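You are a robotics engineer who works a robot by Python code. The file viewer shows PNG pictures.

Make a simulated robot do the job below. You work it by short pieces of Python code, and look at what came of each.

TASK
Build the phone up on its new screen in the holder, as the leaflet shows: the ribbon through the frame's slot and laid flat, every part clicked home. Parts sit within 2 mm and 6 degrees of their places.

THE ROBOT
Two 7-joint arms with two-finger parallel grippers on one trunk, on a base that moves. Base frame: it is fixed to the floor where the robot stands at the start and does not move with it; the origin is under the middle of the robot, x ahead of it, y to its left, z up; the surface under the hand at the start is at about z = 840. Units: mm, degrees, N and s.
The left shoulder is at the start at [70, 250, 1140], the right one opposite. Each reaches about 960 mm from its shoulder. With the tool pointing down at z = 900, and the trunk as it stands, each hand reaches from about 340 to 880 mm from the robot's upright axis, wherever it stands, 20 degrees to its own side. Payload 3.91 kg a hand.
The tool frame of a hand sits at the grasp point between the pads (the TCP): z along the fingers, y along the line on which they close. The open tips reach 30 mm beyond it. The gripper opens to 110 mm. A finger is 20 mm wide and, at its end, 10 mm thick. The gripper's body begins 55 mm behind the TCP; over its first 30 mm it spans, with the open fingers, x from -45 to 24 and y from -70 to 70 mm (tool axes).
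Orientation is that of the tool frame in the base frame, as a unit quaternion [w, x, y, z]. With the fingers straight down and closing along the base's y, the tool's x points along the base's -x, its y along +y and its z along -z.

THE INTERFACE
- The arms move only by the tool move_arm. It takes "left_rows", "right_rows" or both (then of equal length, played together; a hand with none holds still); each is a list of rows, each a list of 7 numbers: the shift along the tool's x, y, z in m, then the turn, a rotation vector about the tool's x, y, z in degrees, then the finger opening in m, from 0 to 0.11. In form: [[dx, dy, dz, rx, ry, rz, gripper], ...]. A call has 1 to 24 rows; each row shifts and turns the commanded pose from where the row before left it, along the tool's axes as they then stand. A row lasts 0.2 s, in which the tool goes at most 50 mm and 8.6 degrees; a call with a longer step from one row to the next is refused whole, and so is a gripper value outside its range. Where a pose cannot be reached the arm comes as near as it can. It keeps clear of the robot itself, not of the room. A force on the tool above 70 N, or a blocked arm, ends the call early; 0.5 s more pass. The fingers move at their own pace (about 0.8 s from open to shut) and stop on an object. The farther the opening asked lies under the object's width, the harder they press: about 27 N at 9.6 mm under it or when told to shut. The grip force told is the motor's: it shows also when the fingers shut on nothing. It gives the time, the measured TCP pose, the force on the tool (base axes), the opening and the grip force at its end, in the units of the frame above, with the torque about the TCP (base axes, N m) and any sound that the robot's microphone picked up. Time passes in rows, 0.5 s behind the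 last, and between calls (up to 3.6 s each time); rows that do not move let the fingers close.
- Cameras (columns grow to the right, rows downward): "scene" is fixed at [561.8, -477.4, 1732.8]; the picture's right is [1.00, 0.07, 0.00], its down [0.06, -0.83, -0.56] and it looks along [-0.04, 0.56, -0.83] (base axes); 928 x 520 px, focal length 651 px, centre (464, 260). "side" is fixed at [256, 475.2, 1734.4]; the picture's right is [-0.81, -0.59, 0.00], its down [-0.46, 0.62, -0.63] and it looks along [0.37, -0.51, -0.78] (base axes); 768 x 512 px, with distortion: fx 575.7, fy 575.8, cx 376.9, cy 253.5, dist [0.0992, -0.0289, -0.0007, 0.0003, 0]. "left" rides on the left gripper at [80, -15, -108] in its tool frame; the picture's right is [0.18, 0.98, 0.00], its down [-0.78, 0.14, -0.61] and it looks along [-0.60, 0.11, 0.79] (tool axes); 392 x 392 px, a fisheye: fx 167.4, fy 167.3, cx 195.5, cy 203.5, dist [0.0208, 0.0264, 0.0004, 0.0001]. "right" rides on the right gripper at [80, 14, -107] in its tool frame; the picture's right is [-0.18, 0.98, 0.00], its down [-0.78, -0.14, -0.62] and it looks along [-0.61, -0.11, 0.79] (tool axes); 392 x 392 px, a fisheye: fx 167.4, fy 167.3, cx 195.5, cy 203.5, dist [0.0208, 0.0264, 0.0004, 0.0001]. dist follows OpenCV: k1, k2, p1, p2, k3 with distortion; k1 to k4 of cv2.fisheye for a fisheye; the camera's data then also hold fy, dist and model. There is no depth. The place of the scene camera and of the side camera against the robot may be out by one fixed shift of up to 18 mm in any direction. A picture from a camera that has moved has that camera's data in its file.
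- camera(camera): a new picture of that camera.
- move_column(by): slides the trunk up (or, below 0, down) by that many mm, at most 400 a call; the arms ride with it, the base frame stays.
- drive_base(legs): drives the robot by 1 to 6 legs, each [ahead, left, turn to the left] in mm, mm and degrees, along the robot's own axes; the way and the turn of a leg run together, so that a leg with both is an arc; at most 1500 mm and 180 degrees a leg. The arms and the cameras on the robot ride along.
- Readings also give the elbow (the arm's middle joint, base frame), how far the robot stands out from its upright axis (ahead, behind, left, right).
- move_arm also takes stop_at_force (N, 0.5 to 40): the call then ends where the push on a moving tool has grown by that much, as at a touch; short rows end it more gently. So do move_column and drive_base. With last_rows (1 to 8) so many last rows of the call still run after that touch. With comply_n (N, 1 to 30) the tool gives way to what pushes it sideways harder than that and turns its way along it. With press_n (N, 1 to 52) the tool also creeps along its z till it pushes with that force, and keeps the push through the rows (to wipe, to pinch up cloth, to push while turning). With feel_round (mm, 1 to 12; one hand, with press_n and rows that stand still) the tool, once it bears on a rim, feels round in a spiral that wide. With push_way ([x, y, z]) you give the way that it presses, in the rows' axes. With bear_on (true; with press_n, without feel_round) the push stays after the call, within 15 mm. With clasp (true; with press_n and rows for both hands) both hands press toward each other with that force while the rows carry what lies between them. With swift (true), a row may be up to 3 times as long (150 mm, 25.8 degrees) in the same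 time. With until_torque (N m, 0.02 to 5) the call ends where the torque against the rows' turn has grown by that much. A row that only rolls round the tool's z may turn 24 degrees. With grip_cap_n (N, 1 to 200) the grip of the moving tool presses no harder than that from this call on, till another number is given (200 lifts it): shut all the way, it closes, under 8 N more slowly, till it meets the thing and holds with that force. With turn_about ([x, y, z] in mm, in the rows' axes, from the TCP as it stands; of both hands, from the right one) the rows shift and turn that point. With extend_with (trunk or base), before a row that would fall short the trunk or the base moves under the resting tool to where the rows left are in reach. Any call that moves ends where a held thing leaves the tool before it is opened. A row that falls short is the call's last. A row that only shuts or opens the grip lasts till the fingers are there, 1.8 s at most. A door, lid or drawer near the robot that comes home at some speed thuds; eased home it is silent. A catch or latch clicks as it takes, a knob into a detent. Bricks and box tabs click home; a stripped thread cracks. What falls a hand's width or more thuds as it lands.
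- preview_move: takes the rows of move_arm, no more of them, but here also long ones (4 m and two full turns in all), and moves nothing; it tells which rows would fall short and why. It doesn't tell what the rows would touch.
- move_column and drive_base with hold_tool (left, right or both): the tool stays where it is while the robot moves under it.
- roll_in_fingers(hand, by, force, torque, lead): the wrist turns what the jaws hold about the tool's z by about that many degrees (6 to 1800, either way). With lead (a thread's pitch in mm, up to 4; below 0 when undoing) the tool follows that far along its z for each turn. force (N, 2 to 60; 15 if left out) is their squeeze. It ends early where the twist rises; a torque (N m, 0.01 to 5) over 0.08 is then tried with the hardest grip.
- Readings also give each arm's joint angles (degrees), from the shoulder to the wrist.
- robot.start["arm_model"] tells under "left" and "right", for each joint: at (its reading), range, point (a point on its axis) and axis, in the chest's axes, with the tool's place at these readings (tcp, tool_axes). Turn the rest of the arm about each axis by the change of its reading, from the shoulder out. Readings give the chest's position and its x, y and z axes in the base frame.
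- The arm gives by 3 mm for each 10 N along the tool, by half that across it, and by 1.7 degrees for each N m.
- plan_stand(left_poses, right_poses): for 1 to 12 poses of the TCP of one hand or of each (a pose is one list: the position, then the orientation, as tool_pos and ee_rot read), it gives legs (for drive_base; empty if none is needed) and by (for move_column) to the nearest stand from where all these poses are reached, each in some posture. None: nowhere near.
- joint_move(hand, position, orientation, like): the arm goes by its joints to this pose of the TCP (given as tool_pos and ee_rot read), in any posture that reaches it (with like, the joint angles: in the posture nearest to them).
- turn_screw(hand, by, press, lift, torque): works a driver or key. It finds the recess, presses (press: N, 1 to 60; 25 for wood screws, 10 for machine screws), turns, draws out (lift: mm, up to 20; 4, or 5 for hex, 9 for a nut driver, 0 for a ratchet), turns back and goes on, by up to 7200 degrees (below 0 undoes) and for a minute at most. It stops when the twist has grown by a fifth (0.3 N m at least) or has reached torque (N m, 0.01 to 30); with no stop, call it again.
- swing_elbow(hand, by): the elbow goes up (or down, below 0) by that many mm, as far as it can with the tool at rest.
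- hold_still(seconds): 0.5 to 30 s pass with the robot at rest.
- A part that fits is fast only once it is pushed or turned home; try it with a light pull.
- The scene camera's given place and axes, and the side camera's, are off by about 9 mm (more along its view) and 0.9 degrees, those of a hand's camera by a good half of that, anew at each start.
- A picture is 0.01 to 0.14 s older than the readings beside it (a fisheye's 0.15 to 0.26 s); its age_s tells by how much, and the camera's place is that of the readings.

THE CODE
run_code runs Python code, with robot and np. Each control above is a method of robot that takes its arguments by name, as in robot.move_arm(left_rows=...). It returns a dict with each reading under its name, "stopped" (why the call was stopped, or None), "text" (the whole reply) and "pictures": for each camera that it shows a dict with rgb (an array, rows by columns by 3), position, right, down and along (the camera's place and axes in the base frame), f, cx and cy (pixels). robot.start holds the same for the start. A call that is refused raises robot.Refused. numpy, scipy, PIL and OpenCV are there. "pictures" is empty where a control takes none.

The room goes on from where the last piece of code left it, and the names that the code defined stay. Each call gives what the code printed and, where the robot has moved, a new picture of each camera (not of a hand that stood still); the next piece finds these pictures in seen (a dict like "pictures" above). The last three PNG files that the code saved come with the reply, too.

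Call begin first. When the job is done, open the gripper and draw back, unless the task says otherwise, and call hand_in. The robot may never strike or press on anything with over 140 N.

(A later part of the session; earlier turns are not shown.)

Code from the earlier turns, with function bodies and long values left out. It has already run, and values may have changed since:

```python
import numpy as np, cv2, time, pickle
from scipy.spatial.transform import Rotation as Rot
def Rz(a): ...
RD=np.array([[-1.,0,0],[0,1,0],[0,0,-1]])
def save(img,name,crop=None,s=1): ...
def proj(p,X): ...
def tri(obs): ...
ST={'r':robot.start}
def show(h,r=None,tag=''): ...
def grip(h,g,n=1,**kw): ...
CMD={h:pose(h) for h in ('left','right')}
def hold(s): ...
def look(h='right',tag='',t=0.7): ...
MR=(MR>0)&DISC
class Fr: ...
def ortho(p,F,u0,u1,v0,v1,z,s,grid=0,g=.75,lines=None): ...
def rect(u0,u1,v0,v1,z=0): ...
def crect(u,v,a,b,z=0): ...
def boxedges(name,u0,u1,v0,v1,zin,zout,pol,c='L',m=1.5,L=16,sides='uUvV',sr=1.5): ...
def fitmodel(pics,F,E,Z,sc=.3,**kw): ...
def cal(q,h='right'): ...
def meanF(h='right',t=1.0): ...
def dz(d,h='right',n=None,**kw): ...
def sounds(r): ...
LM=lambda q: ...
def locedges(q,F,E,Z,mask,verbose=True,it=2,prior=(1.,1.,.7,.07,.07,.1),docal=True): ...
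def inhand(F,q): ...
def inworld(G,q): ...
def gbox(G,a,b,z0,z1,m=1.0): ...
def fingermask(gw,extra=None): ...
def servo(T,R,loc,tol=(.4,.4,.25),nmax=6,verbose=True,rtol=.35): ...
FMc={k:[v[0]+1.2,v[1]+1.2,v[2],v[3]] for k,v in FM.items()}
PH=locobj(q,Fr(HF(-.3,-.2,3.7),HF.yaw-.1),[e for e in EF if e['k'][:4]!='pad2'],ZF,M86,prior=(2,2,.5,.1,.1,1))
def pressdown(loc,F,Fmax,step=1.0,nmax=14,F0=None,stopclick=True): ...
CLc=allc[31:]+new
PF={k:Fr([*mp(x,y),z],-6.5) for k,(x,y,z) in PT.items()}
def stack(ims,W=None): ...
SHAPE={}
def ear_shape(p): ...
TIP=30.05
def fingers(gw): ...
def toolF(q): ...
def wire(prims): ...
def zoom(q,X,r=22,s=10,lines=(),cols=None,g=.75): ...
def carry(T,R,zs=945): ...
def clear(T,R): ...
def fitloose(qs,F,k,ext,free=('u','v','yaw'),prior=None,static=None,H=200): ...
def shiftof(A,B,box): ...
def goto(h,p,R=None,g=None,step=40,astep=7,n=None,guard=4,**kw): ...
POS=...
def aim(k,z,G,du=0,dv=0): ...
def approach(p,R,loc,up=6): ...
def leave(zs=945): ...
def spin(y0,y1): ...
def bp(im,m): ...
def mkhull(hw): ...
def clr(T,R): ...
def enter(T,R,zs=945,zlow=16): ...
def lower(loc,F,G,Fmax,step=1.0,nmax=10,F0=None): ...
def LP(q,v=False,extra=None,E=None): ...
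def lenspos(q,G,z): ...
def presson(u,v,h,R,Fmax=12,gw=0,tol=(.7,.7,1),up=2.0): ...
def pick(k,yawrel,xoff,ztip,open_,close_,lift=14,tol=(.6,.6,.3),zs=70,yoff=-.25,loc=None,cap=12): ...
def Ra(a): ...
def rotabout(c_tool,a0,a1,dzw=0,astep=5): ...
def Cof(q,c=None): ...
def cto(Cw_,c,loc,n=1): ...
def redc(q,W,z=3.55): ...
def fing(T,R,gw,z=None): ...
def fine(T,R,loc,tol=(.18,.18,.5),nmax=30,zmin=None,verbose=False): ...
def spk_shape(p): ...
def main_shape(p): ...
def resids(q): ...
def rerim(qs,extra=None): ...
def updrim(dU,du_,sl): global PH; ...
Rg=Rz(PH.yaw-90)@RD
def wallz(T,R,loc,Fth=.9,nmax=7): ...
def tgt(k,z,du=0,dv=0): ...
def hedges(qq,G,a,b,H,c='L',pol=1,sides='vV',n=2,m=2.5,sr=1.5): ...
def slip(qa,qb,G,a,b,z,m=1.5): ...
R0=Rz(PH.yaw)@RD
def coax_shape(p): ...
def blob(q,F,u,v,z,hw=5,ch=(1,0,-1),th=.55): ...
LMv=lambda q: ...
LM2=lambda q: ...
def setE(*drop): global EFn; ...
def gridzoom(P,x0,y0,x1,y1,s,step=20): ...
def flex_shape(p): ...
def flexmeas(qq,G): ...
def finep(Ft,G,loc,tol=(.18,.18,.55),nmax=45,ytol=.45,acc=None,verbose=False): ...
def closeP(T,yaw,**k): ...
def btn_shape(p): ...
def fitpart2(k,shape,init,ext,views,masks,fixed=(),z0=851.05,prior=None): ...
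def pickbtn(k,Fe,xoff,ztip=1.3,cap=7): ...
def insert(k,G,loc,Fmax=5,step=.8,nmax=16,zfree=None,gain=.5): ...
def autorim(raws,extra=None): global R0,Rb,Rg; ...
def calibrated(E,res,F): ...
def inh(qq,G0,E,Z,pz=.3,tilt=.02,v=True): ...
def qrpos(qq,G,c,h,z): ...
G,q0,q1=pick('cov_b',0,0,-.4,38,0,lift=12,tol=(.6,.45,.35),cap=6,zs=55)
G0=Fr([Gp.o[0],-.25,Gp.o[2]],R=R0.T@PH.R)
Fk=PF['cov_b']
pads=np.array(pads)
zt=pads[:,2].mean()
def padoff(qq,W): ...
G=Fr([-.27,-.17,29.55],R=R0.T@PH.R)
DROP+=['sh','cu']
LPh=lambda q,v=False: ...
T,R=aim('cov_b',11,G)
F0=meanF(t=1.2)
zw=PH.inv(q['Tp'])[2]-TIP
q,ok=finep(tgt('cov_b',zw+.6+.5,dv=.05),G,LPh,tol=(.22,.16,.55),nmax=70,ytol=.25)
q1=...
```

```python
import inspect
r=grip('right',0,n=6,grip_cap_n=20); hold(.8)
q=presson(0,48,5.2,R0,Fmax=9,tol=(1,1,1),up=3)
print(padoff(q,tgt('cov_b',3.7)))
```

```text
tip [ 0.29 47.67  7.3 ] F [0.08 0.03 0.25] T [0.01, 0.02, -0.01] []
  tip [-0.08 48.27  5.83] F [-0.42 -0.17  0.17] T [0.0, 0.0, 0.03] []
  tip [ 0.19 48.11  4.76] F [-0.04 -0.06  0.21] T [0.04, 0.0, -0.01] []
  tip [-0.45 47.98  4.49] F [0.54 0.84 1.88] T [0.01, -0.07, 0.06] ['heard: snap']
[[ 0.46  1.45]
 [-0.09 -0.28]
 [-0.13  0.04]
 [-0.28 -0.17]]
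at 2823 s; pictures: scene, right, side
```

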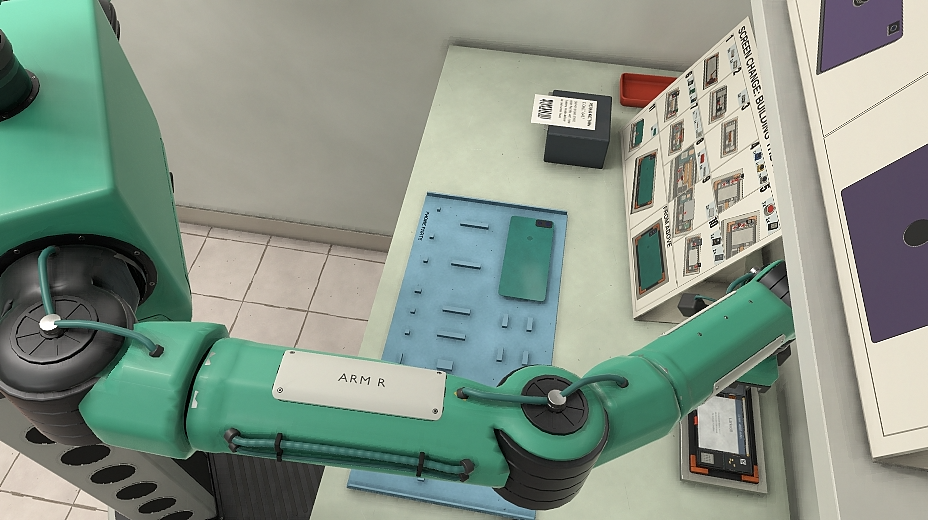

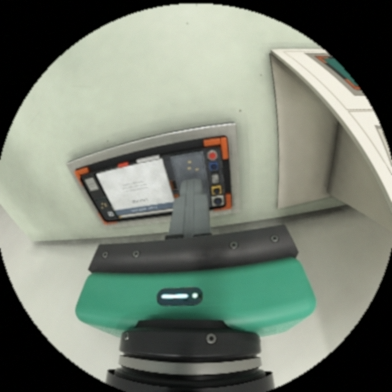

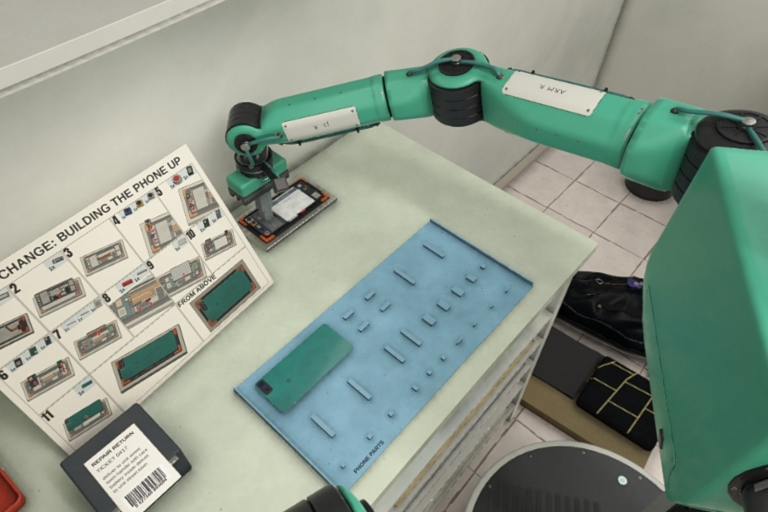

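```python
import os,re,glob
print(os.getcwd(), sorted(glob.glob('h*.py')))
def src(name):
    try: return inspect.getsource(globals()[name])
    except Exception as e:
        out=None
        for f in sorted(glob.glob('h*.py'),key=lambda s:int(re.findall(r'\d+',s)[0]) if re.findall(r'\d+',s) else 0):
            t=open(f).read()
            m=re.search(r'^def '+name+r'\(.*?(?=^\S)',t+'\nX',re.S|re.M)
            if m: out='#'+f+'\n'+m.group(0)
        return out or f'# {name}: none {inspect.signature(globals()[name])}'
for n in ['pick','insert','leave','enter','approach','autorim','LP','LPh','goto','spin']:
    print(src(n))
```

```text
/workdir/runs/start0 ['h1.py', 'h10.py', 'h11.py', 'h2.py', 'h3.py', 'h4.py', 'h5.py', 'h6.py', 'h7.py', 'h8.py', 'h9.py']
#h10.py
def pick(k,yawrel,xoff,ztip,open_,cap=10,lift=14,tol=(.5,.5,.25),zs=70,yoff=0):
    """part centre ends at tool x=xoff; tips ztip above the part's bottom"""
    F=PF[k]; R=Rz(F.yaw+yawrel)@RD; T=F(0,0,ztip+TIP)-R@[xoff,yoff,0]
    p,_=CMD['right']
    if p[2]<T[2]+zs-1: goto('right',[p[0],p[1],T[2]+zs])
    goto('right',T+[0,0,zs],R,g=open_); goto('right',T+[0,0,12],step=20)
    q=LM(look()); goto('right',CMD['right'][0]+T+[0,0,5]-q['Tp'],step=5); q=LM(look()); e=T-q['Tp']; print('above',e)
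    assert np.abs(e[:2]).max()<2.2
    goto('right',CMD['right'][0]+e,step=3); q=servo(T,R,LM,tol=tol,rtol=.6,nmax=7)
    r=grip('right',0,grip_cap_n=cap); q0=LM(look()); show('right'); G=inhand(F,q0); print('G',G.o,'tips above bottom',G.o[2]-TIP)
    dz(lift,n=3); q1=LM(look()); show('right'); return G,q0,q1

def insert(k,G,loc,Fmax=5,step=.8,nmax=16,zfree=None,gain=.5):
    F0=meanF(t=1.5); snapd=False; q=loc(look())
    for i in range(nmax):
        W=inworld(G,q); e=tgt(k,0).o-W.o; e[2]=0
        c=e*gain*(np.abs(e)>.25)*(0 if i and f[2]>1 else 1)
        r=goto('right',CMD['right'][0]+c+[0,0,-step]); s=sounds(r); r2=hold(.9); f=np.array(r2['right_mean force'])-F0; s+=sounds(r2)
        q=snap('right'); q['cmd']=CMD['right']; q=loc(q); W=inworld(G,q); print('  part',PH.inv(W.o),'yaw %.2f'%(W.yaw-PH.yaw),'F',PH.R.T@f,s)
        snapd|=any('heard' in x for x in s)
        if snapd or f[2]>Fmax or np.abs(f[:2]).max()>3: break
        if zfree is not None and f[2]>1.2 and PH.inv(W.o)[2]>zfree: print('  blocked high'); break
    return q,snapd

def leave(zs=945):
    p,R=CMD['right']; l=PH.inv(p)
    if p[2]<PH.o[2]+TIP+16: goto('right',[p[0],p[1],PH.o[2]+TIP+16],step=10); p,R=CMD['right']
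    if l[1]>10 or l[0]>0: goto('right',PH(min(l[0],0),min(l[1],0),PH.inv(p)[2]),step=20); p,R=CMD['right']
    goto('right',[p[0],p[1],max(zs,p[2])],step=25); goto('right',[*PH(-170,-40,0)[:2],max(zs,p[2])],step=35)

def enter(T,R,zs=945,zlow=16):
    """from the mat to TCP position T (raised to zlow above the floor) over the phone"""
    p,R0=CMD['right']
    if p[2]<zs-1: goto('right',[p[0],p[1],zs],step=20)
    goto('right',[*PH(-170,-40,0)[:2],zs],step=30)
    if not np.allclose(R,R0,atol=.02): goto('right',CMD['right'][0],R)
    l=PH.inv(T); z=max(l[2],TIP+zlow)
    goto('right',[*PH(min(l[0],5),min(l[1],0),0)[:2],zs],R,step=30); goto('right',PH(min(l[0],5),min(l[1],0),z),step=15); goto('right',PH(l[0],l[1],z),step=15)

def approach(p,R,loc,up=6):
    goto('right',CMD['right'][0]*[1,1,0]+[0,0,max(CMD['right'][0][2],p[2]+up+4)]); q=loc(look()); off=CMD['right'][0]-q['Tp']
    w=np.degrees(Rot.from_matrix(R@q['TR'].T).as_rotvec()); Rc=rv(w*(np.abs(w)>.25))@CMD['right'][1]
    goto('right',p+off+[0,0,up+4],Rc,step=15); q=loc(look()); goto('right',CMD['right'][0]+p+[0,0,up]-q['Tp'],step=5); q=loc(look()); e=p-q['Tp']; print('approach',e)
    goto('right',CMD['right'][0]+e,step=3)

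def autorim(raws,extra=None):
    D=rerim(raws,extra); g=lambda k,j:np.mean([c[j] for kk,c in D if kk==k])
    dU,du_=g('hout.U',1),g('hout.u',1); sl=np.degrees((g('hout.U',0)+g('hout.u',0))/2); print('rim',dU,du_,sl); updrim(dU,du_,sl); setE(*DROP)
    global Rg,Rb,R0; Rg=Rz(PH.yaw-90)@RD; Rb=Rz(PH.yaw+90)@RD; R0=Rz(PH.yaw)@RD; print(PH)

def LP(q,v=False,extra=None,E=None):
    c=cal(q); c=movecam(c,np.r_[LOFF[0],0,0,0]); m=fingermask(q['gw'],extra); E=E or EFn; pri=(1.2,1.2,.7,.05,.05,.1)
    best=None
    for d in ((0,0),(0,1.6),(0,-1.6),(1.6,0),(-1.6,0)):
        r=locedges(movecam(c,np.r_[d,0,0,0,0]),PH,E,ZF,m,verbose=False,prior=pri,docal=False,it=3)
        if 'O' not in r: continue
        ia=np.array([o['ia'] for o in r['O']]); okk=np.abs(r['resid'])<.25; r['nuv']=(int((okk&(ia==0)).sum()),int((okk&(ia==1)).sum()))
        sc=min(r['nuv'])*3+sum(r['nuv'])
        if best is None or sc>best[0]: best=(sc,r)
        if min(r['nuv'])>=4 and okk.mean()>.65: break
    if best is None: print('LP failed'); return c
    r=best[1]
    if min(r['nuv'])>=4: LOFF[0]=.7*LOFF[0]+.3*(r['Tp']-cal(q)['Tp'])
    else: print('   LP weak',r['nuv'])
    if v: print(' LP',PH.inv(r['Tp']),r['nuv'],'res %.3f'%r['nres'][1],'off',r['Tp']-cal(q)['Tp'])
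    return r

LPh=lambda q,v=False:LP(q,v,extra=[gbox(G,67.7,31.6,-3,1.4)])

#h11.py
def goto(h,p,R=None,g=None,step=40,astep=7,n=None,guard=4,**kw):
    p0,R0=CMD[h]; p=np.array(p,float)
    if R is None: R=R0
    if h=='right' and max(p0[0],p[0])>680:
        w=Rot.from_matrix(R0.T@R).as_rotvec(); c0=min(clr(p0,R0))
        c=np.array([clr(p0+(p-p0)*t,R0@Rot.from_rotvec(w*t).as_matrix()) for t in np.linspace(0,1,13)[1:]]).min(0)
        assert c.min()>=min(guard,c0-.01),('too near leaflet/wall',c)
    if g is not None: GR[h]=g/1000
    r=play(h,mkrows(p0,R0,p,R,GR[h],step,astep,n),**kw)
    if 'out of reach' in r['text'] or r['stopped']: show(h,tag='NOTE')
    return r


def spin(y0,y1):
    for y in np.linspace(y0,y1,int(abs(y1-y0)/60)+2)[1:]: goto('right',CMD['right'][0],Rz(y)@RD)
at 2823 s; pictures: none, as the robot has not moved
```

```python
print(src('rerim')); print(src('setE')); print(DROP, POS)
leave(); grip('right',100)
spin(PH.yaw,PH.yaw-90); goto('right',CMD['right'][0],Rg)
enter(PH(0,-30,TIP+20),Rg,zlow=20)
PICS=[]
for (u,v,z) in [(0,-50,20),(0,-20,20),(0,10,20),(3,25,20)]:
    goto('right',PH(u,v,TIP+z),step=15); PICS.append(look())
Q=[LP(p,True) for p in PICS]
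save(stack([ortho(Q[i],PH,-45,45,-90,90,3.5,5) for i in (1,3)],0) if False else ortho(Q[3],PH,-50,50,-95,95,3.5,6),'chk.png')
```

```text
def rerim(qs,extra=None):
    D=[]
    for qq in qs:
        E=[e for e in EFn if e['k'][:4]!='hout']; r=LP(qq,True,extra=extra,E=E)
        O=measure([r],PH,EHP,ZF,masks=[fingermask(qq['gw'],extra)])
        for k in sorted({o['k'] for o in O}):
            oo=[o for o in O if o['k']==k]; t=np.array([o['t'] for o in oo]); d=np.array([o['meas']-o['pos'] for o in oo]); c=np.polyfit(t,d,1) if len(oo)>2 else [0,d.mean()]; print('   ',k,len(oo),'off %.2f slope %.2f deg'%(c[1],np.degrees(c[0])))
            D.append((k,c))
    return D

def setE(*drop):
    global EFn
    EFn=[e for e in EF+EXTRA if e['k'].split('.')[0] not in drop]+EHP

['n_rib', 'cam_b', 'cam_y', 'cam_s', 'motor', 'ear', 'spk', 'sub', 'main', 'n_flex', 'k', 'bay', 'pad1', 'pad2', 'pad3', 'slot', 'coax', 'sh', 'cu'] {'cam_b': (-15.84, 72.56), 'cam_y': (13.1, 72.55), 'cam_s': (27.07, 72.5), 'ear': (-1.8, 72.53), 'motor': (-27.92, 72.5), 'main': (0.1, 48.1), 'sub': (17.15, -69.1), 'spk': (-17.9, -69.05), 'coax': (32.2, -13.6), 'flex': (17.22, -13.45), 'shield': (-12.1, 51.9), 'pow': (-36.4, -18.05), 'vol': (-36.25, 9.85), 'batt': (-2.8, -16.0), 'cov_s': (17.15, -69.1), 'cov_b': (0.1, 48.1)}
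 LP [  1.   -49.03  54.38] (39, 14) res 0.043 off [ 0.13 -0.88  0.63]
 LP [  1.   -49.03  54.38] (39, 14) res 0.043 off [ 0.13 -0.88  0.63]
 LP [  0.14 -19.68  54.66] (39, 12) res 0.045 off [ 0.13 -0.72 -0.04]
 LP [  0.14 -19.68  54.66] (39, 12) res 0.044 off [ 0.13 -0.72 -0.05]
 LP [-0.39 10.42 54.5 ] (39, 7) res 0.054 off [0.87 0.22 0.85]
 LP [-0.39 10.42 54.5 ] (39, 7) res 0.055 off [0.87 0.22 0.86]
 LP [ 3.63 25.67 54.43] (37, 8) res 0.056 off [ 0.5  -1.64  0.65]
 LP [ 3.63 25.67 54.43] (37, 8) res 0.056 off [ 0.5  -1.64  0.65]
at 2841 s; pictures: scene, right, side, chk.png
```

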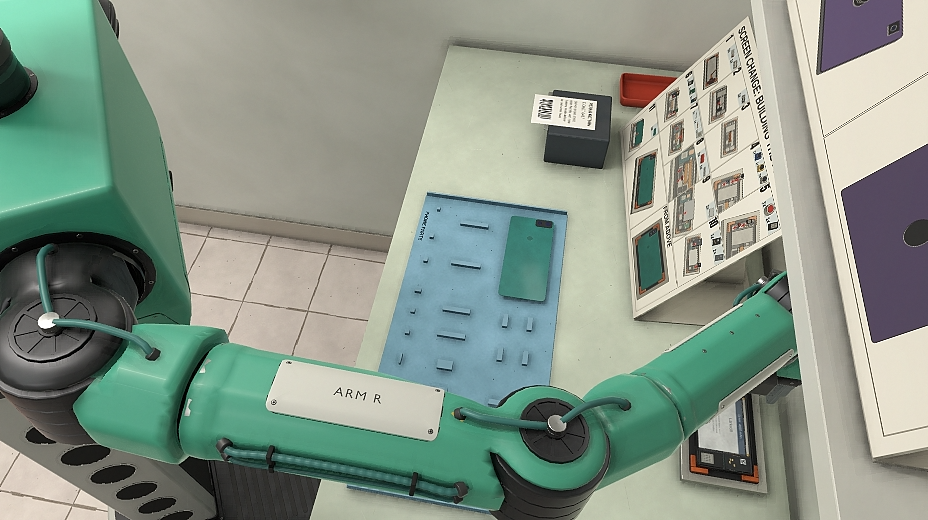

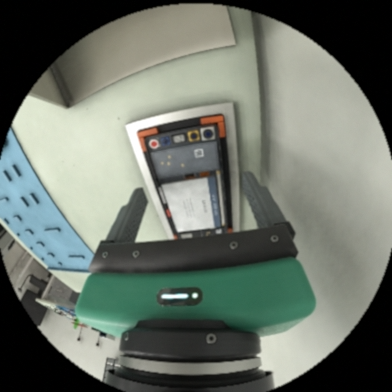

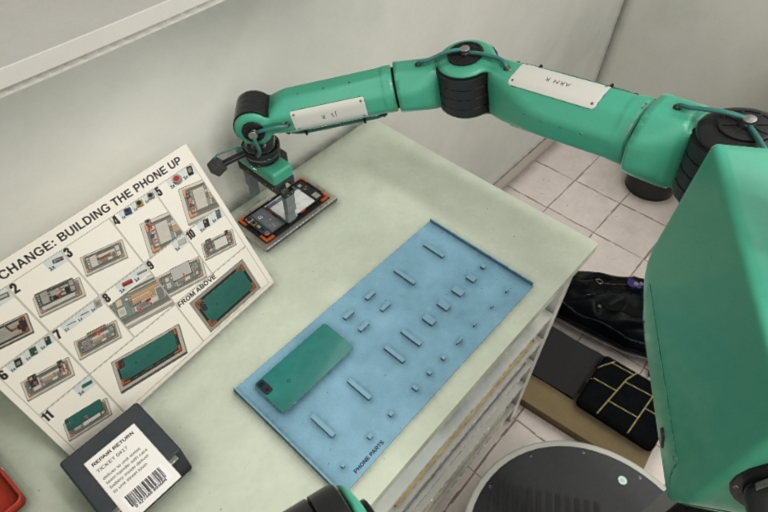

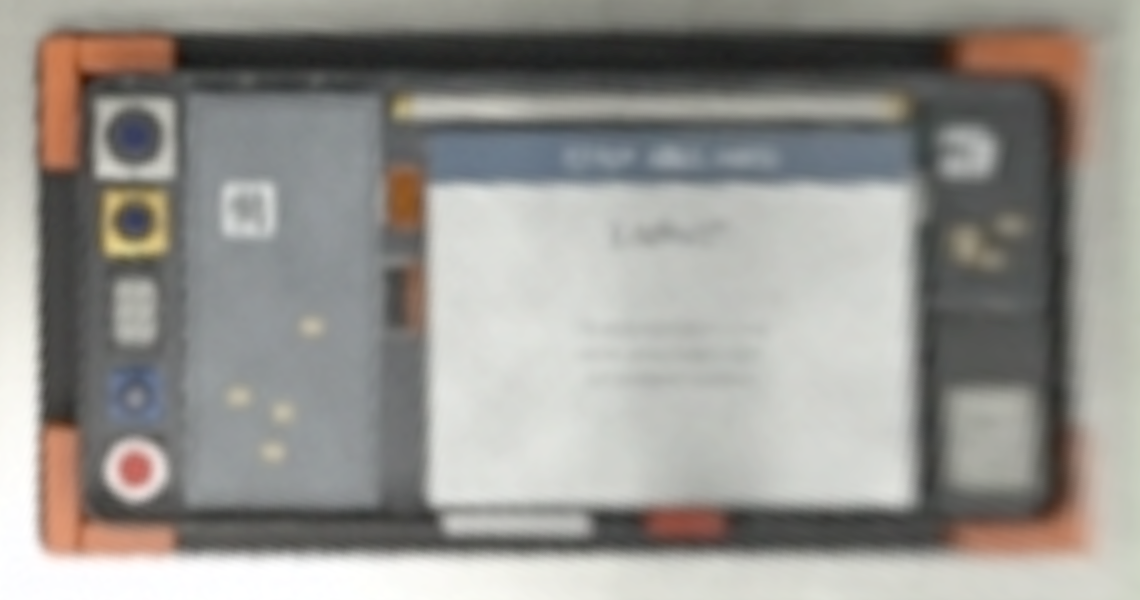

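View /workdir/runs/start0/panel10.png

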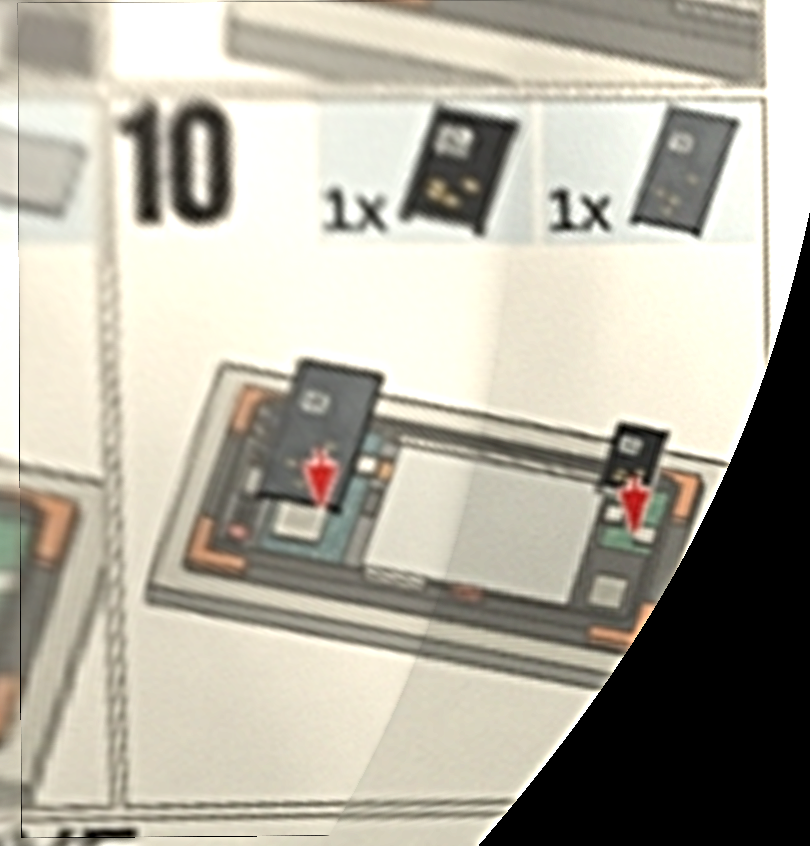

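```python
autorim(PICS)
print(sorted(glob.glob('*.png')))
print(PF['back'], len(CLc))
F=PF['back']
for i,p in enumerate(CLc):
    d=F.inv(p['position']); 
    if np.linalg.norm(d[:2])<190: print(i,d.round(0),round(float(np.degrees(np.arctan2(p['TR'][1,0],p['TR'][0,0]))),0))
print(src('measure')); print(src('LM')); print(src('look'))
```

```text
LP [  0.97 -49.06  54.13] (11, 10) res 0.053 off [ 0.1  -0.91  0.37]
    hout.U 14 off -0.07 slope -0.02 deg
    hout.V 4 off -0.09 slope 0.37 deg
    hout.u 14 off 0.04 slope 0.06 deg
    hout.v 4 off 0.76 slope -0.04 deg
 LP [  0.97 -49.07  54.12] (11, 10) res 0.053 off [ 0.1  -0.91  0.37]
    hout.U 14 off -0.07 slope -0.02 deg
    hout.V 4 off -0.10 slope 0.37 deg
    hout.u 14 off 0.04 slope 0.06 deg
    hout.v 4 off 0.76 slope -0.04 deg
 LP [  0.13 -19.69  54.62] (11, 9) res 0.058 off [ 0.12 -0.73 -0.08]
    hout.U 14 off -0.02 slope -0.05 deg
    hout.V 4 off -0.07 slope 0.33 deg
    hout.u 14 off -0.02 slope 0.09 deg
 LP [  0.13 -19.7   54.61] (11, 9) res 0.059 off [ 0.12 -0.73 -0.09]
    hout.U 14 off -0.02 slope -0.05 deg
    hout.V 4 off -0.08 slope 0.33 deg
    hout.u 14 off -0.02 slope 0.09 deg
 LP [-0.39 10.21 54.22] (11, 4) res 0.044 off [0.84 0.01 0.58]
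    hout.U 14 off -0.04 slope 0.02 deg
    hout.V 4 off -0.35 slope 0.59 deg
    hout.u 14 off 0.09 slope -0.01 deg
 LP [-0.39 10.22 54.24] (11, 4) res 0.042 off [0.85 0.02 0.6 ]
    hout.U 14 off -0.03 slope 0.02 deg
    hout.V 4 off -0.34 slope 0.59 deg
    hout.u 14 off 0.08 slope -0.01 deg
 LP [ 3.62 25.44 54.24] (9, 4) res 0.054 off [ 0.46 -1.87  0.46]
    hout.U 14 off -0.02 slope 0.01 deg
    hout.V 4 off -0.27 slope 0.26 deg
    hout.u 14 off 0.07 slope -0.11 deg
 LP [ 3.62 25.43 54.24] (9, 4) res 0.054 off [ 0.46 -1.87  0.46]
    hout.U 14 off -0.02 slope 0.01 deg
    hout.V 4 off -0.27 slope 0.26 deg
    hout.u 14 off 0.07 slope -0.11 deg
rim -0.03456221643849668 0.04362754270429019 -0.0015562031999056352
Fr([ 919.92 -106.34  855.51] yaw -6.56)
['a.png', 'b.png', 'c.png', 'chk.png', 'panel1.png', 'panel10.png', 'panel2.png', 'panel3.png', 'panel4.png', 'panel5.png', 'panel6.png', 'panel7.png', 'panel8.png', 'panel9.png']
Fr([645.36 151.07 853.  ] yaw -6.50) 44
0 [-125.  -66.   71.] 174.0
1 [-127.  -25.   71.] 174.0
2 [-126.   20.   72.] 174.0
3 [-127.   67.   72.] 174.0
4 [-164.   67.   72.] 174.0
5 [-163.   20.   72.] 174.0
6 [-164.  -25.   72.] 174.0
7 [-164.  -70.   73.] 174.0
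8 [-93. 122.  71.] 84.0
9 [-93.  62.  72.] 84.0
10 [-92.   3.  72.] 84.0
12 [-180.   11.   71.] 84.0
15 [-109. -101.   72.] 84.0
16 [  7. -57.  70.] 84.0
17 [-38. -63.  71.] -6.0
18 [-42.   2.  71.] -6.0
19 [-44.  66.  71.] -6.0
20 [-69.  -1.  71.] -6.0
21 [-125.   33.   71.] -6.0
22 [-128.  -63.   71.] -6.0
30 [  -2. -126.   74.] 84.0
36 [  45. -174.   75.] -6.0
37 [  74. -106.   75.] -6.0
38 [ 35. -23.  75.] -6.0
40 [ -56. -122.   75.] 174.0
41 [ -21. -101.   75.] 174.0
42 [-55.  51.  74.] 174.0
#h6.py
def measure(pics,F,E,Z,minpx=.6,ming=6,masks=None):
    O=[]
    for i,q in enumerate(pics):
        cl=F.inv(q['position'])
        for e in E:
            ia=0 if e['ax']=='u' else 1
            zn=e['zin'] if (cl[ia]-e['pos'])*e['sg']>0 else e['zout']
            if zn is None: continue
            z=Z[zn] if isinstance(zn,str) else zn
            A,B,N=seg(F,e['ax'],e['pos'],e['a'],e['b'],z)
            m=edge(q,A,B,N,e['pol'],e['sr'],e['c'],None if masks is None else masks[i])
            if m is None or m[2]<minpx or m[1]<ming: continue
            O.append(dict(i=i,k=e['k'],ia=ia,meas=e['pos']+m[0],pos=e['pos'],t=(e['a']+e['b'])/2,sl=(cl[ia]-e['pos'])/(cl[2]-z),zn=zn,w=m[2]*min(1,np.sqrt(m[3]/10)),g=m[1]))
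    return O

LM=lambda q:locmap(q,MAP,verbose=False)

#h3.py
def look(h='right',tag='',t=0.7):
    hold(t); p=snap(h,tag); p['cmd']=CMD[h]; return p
at 2841 s; pictures: none, as the robot has not moved
```

```python
leave()
F=PF['back']; Rk=Rz(F.yaw-90)@RD
goto('right',F(0,-60,TIP+70),Rk,g=110); BK=[]
for (u,v,z) in [(0,-100,22),(0,-60,22),(0,-20,22),(0,20,22),(-50,0,22),(-50,-50,22)]:
    goto('right',F(u,v,TIP+z),step=25); BK.append(LM(look())); print(F.inv(BK[-1]['Tp']),BK[-1].get('nres'))
save(ortho(BK[2],F,-50,50,-95,95,0,6,grid=10),'a.png')
save(ortho(BK[3],F,-50,50,-95,95,0,6,grid=10),'b.png')
save(ortho(BK[0],F,-50,50,-95,95,0,6,grid=10),'c.png')
```

```text
locmap: few points 1
[ -1.59 -97.61  55.6 ] None
locmap: few points 2
[ -2.49 -58.36  55.9 ] None
locmap: few points 2
[  0.45 -19.    55.18] None
locmap: few points 2
[-1.48 23.1  55.63] None
[-49.19   1.41  56.67] None
[-50.5  -47.38  56.31] None
at 2856 s; pictures: scene, right, side, a.png, b.png, c.png
```

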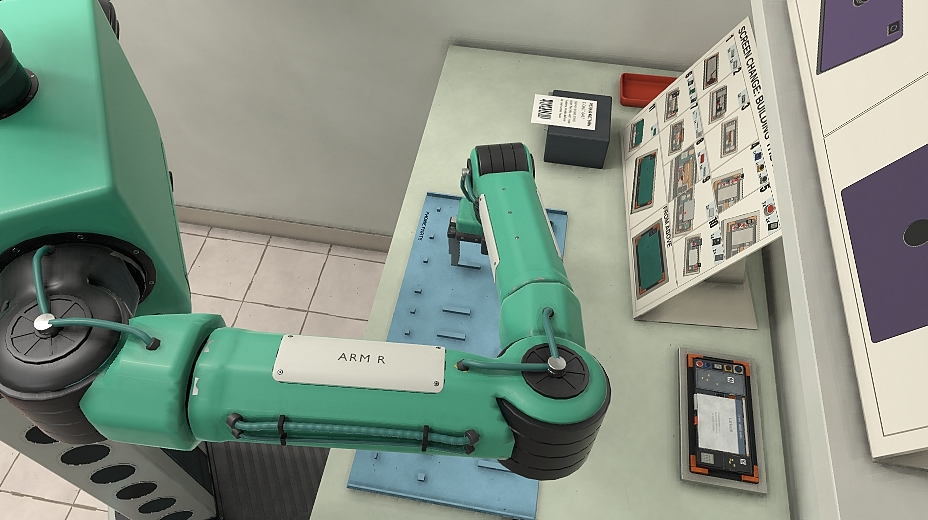

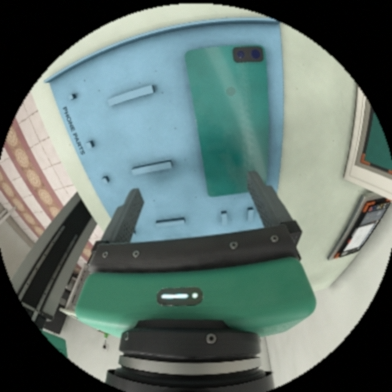

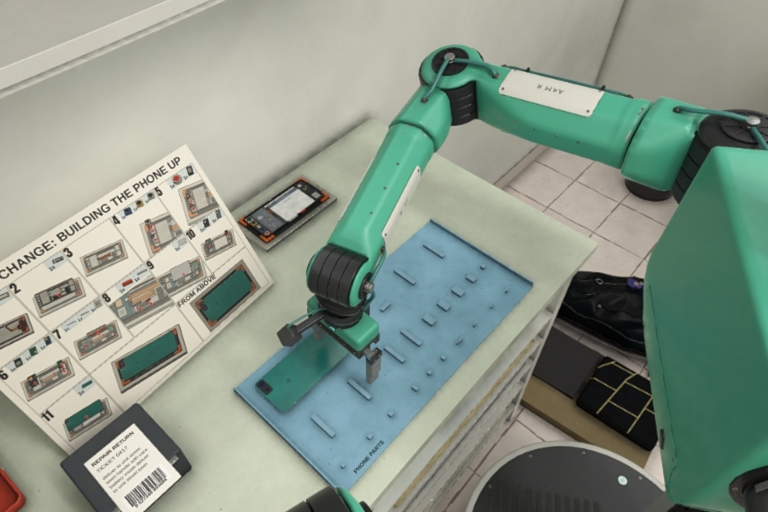

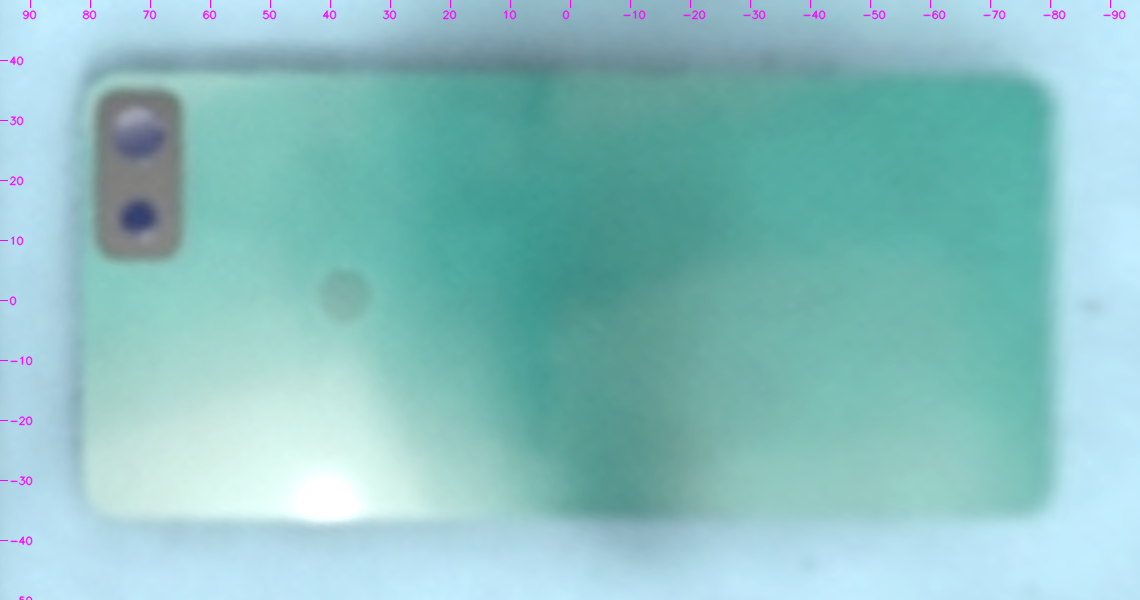

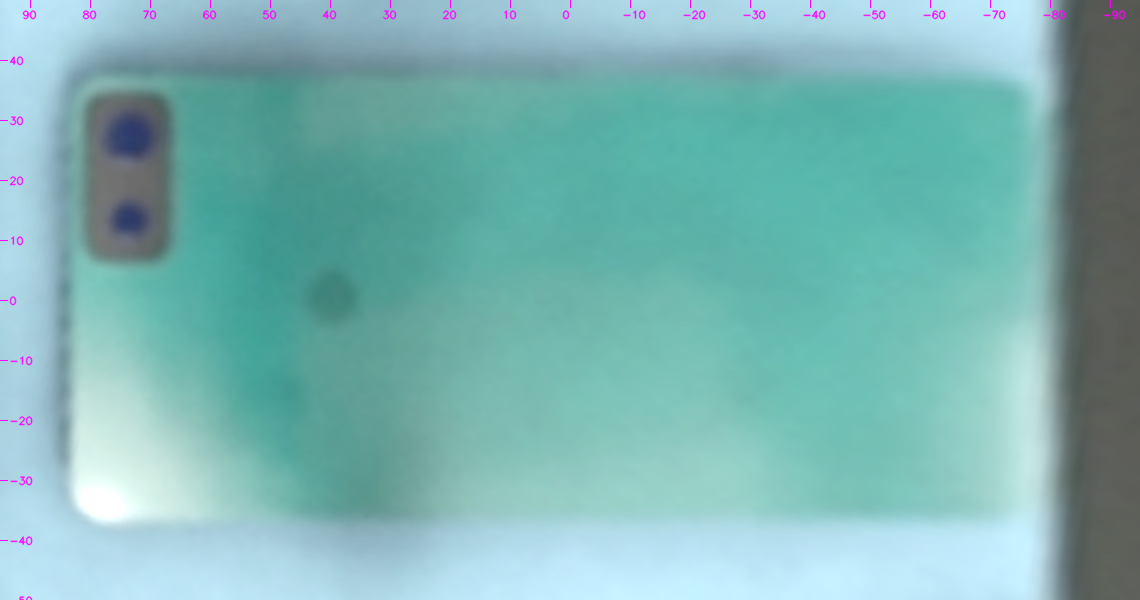

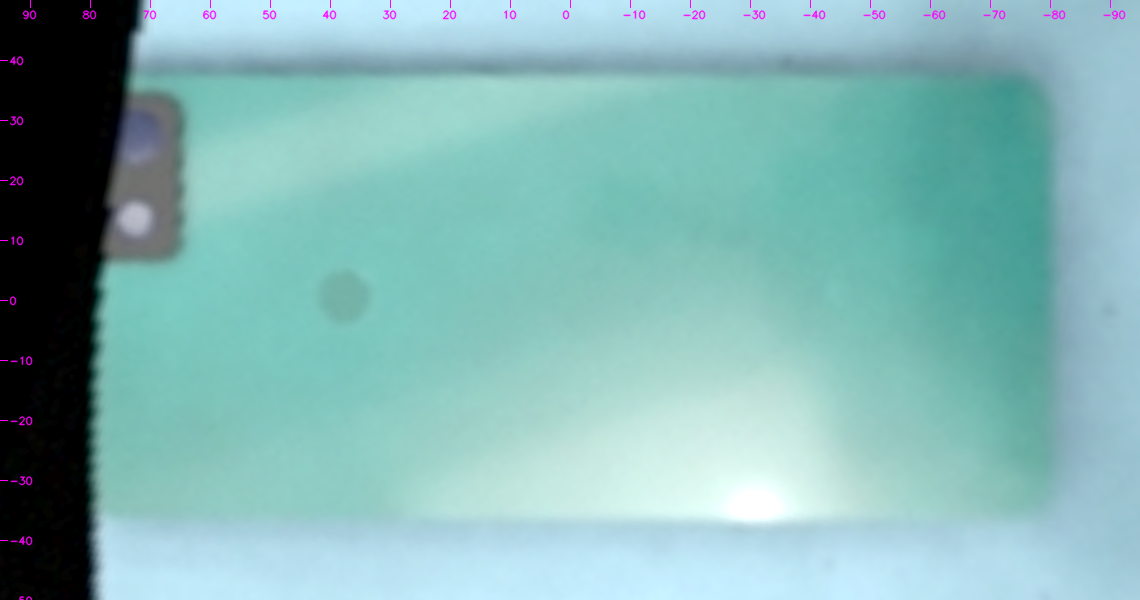

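```python
F=PF['back']; GB=(0,1,-1)
EB=boxedges('bk',-36.6,37.7,-81,81.5,'top','top',1,c=GB,m=7,L=18,sr=2.2)
EW=boxedges('win',6.8,35,64.8,79,'top','top',-1,c='G',m=3,L=10,sr=2.2)
ids=[0,1,2,3,8,9,10,16,17,18,19,20,21,22,30,37,38,41,42]
res=fitmodel([CLc[i] for i in ids],F,EB+EW,{'top':0.})
res2=fitmodel(BK,F,EB+EW,{'top':0.},sc=1.0,masks=[fingermask(110)]*len(BK))
res3=fitmodel([CLc[i] for i in ids]+BK,F,boxedges('bk',-36.6,37.7,-81,81.5,'top','bot',1,c=GB,m=7,L=18,sr=2.2)+boxedges('win',6.8,35,64.8,79,'wt','wt',-1,c='G',m=3,L=10,sr=2.2),{'top':0.,'bot':-1.,'wt':0.},sc=.5,masks=[MR]*len(ids)+[fingermask(110)]*len(BK))
save(stack([zoom(CLc[i],F(-37,0,-2),60,6) for i in (1,2,20)],1) if False else ortho(CLc[2],F,-60,-10,-95,95,-1,6,grid=10),'a.png')
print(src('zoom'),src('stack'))
```

```text
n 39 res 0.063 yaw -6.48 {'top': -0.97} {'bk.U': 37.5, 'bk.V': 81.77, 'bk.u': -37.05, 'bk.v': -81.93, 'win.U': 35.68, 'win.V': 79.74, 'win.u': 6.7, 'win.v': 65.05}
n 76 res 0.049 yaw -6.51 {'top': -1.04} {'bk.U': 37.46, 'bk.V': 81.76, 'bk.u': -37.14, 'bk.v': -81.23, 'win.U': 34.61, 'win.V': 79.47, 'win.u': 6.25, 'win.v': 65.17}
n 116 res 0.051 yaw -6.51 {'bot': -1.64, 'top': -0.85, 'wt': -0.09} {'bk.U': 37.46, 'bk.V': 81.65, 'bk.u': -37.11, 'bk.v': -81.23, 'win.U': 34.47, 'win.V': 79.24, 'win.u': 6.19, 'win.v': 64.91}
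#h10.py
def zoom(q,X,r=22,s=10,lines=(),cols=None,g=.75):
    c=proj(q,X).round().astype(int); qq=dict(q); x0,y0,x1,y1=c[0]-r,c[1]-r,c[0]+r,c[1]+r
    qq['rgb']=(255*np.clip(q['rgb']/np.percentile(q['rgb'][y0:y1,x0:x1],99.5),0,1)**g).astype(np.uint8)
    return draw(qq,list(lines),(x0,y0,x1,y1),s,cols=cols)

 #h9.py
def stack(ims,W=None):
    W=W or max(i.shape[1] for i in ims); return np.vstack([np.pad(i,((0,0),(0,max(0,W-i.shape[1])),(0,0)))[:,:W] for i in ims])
at 2856 s; pictures: a.png
```

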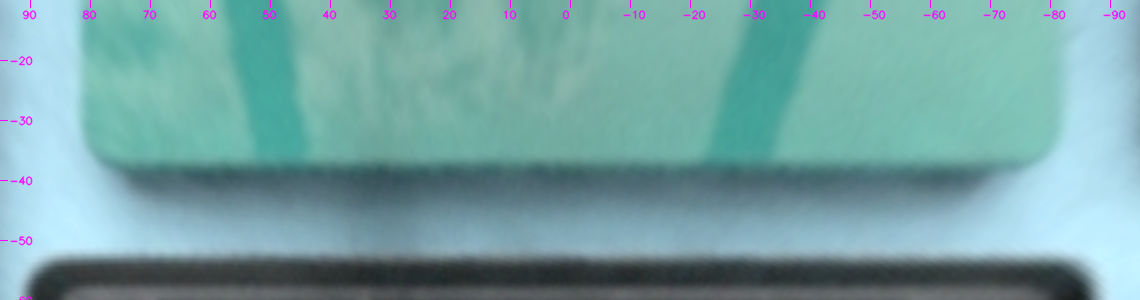

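```python
PF['back_top']=PF['back']; F=PF['back_top']
FB=Fr(F(0.2,0.0,-1.9),-6.5); PF['back']=FB; POS['back']=(0.1,0.05)
EB=boxedges('bk',-37.3,37.3,-81.7,81.7,'top','bot',1,c=GB,m=7,L=18,sr=1.6)+boxedges('win',6.0,34.3,65,79.3,'wt','wt',-1,c='G',m=3,L=10,sr=1.6)
ZB={'top':1.0,'bot':0.2,'wt':1.8}
resB=fitmodel([CLc[i] for i in ids]+BK,FB,EB,ZB,sc=.4,masks=[MR]*len(ids)+[fingermask(110)]*len(BK))
EBc,ZBc=calibrated(EB,resB,FB)
LB=lambda q,v=False: locedges(q,FB,EBc,ZBc,fingermask(q['gw']),verbose=v,it=3,prior=(1.5,1.5,.7,.05,.05,.15))
for p in BK: pass
Rk=Rz(FB.yaw-90)@RD
goto('right',FB(0,0,TIP+24),Rk,g=92,step=20); q=look(); qb=LB(q,True); print('raw',FB.inv(cal(q)['Tp']))
off=CMD['right'][0]-qb['Tp']
goto('right',FB(0,0,TIP+5)+off,step=8); q=look(); qb=LB(q,True); print('raw',FB.inv(cal(q)['Tp']))
save(ortho(qb,FB,-55,55,-95,95,1,6,grid=10),'a.png')
```

```text
n 118 res 0.051 yaw -6.51 {'bot': 0.81, 'top': 0.9, 'wt': 1.7} {'bk.U': 37.32, 'bk.V': 81.67, 'bk.u': -37.36, 'bk.v': -81.47, 'win.U': 34.31, 'win.V': 79.25, 'win.u': 6.0, 'win.v': 64.9}
 loc n 15 (u 10) med 0.039 local [-0.88  2.53 58.31] corr [ 0.07  0.09 -0.5  -0.01  0.   -0.22] cmd-Tp [ 0.59 -2.61 -4.26]
raw [-0.94  2.43 58.8 ]
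 loc n 14 (u 8) med 0.055 local [-0.03 -0.6  34.96] corr [-0.13 -1.21 -0.19 -0.02  0.01 -0.16] cmd-Tp [ 0.68 -2.02 -4.17]
raw [-0.03  0.62 35.15]
at 2860 s; pictures: scene, right, side, a.png
```

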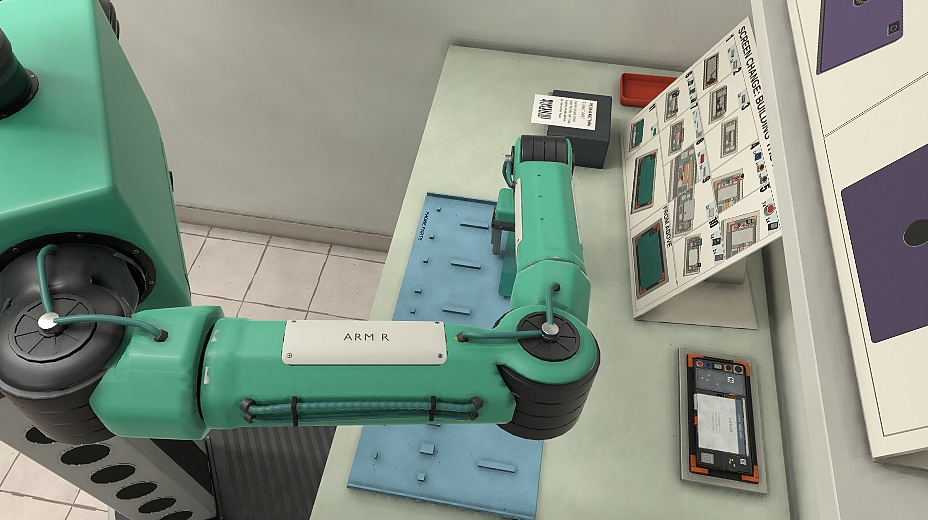

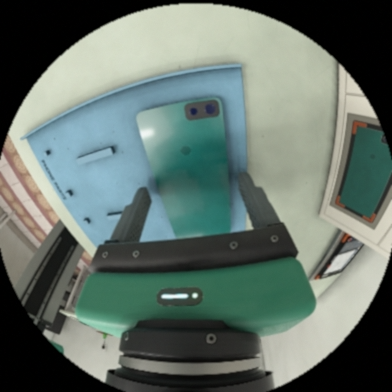

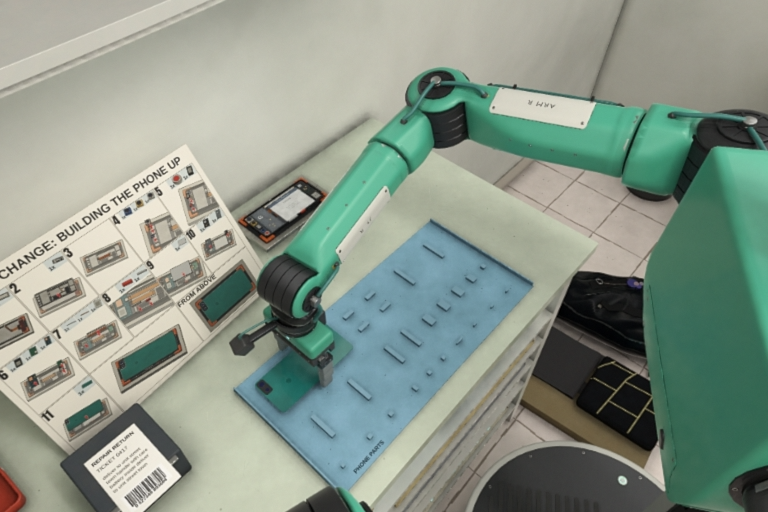

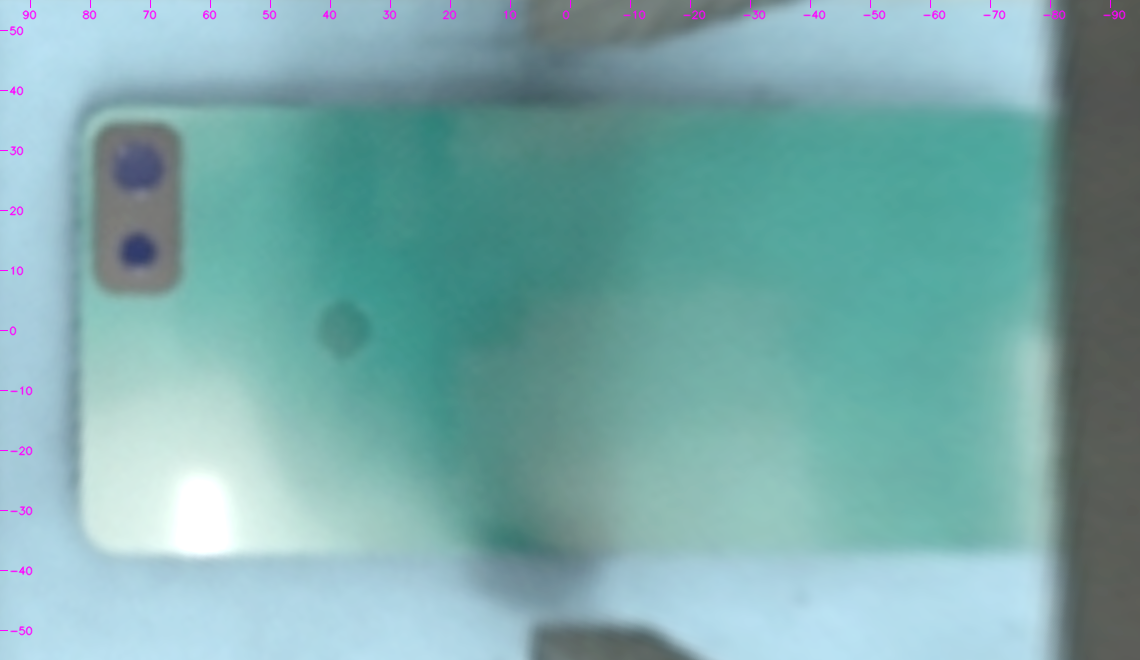

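```python
T=FB(0.2,0,TIP-1.4); grip('right',84)
qb=LB(look()); goto('right',CMD['right'][0]+T-qb['Tp'],step=3)
qb=servo(T,Rk,LB,tol=(.6,.5,.3),rtol=.5,nmax=7)
Fe=meanF(t=1.5)
r=grip('right',0,grip_cap_n=12); hold(.6); q0=LB(look(),True); show('right'); G=inhand(FB,q0); print('G',G.o,G.R.round(3),'tips above bottom',G.o[2]-TIP)
dz(14,n=4); q1=look(); show('right'); print('dF',meanF(t=1.5)-Fe)
def inhb(q,G,v=True):
    c=cal(q); W=inworld(G,c); r=locedges(c,W,EBc,ZBc,fingermask(q['gw']),verbose=False,it=3,prior=(1.5,1.5,1.0,.3,.3,.5),docal=False); G2=inhand(W,r)
    if v: print(' inhand',G2.o.round(2),'rot',np.degrees(Rot.from_matrix(G2.R@G.R.T).as_rotvec()).round(2),r.get('nres'))
    return G2
G1=inhb(q1,G)
c=cal(q1); save(stack([ortho(q0,FB,-55,55,-95,95,1,5,grid=10),ortho(c,inworld(G,c),-55,55,-95,95,1,5,grid=10)]),'a.png')
```

```text
servo 0 err [-1.09  0.22 -0.03] rot [-0.16  0.01 -0.14]
  servo 1 err [-0.21 -0.04  0.08] rot [-0.16  0.01  0.01]
 loc n 8 (u 4) med 0.034 local [ 0.01  0.1  28.2 ] corr [-0.14 -1.02 -0.71 -0.    0.   -0.06] cmd-Tp [ 0.31 -2.21 -2.9 ]
 right p [645.5 152.1 879.8] rot [  0.13  -0.   -96.32] F [-0.7  0.1  0.5] w 74.2 g 10.9 |  
G [-0.14 -0.05 28.2 ] [[-0.  1.  0.]
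 [ 1.  0.  0.]
 [ 0.  0. -1.]] tips above bottom -1.8529758383344408
 right p [645.5 151.4 893.8] rot [ -0.    -0.   -96.32] F [ 0.  -0.4 -0.2] w 74.2 g 9.9 |  
dF [-0.23  0.1  -0.11]
 inhand [-0.26  0.08 28.42] rot [-0.02 -0.03 -0.16] (8, 0.05711123690817283)
at 2871 s; pictures: scene, right, side, a.png
```

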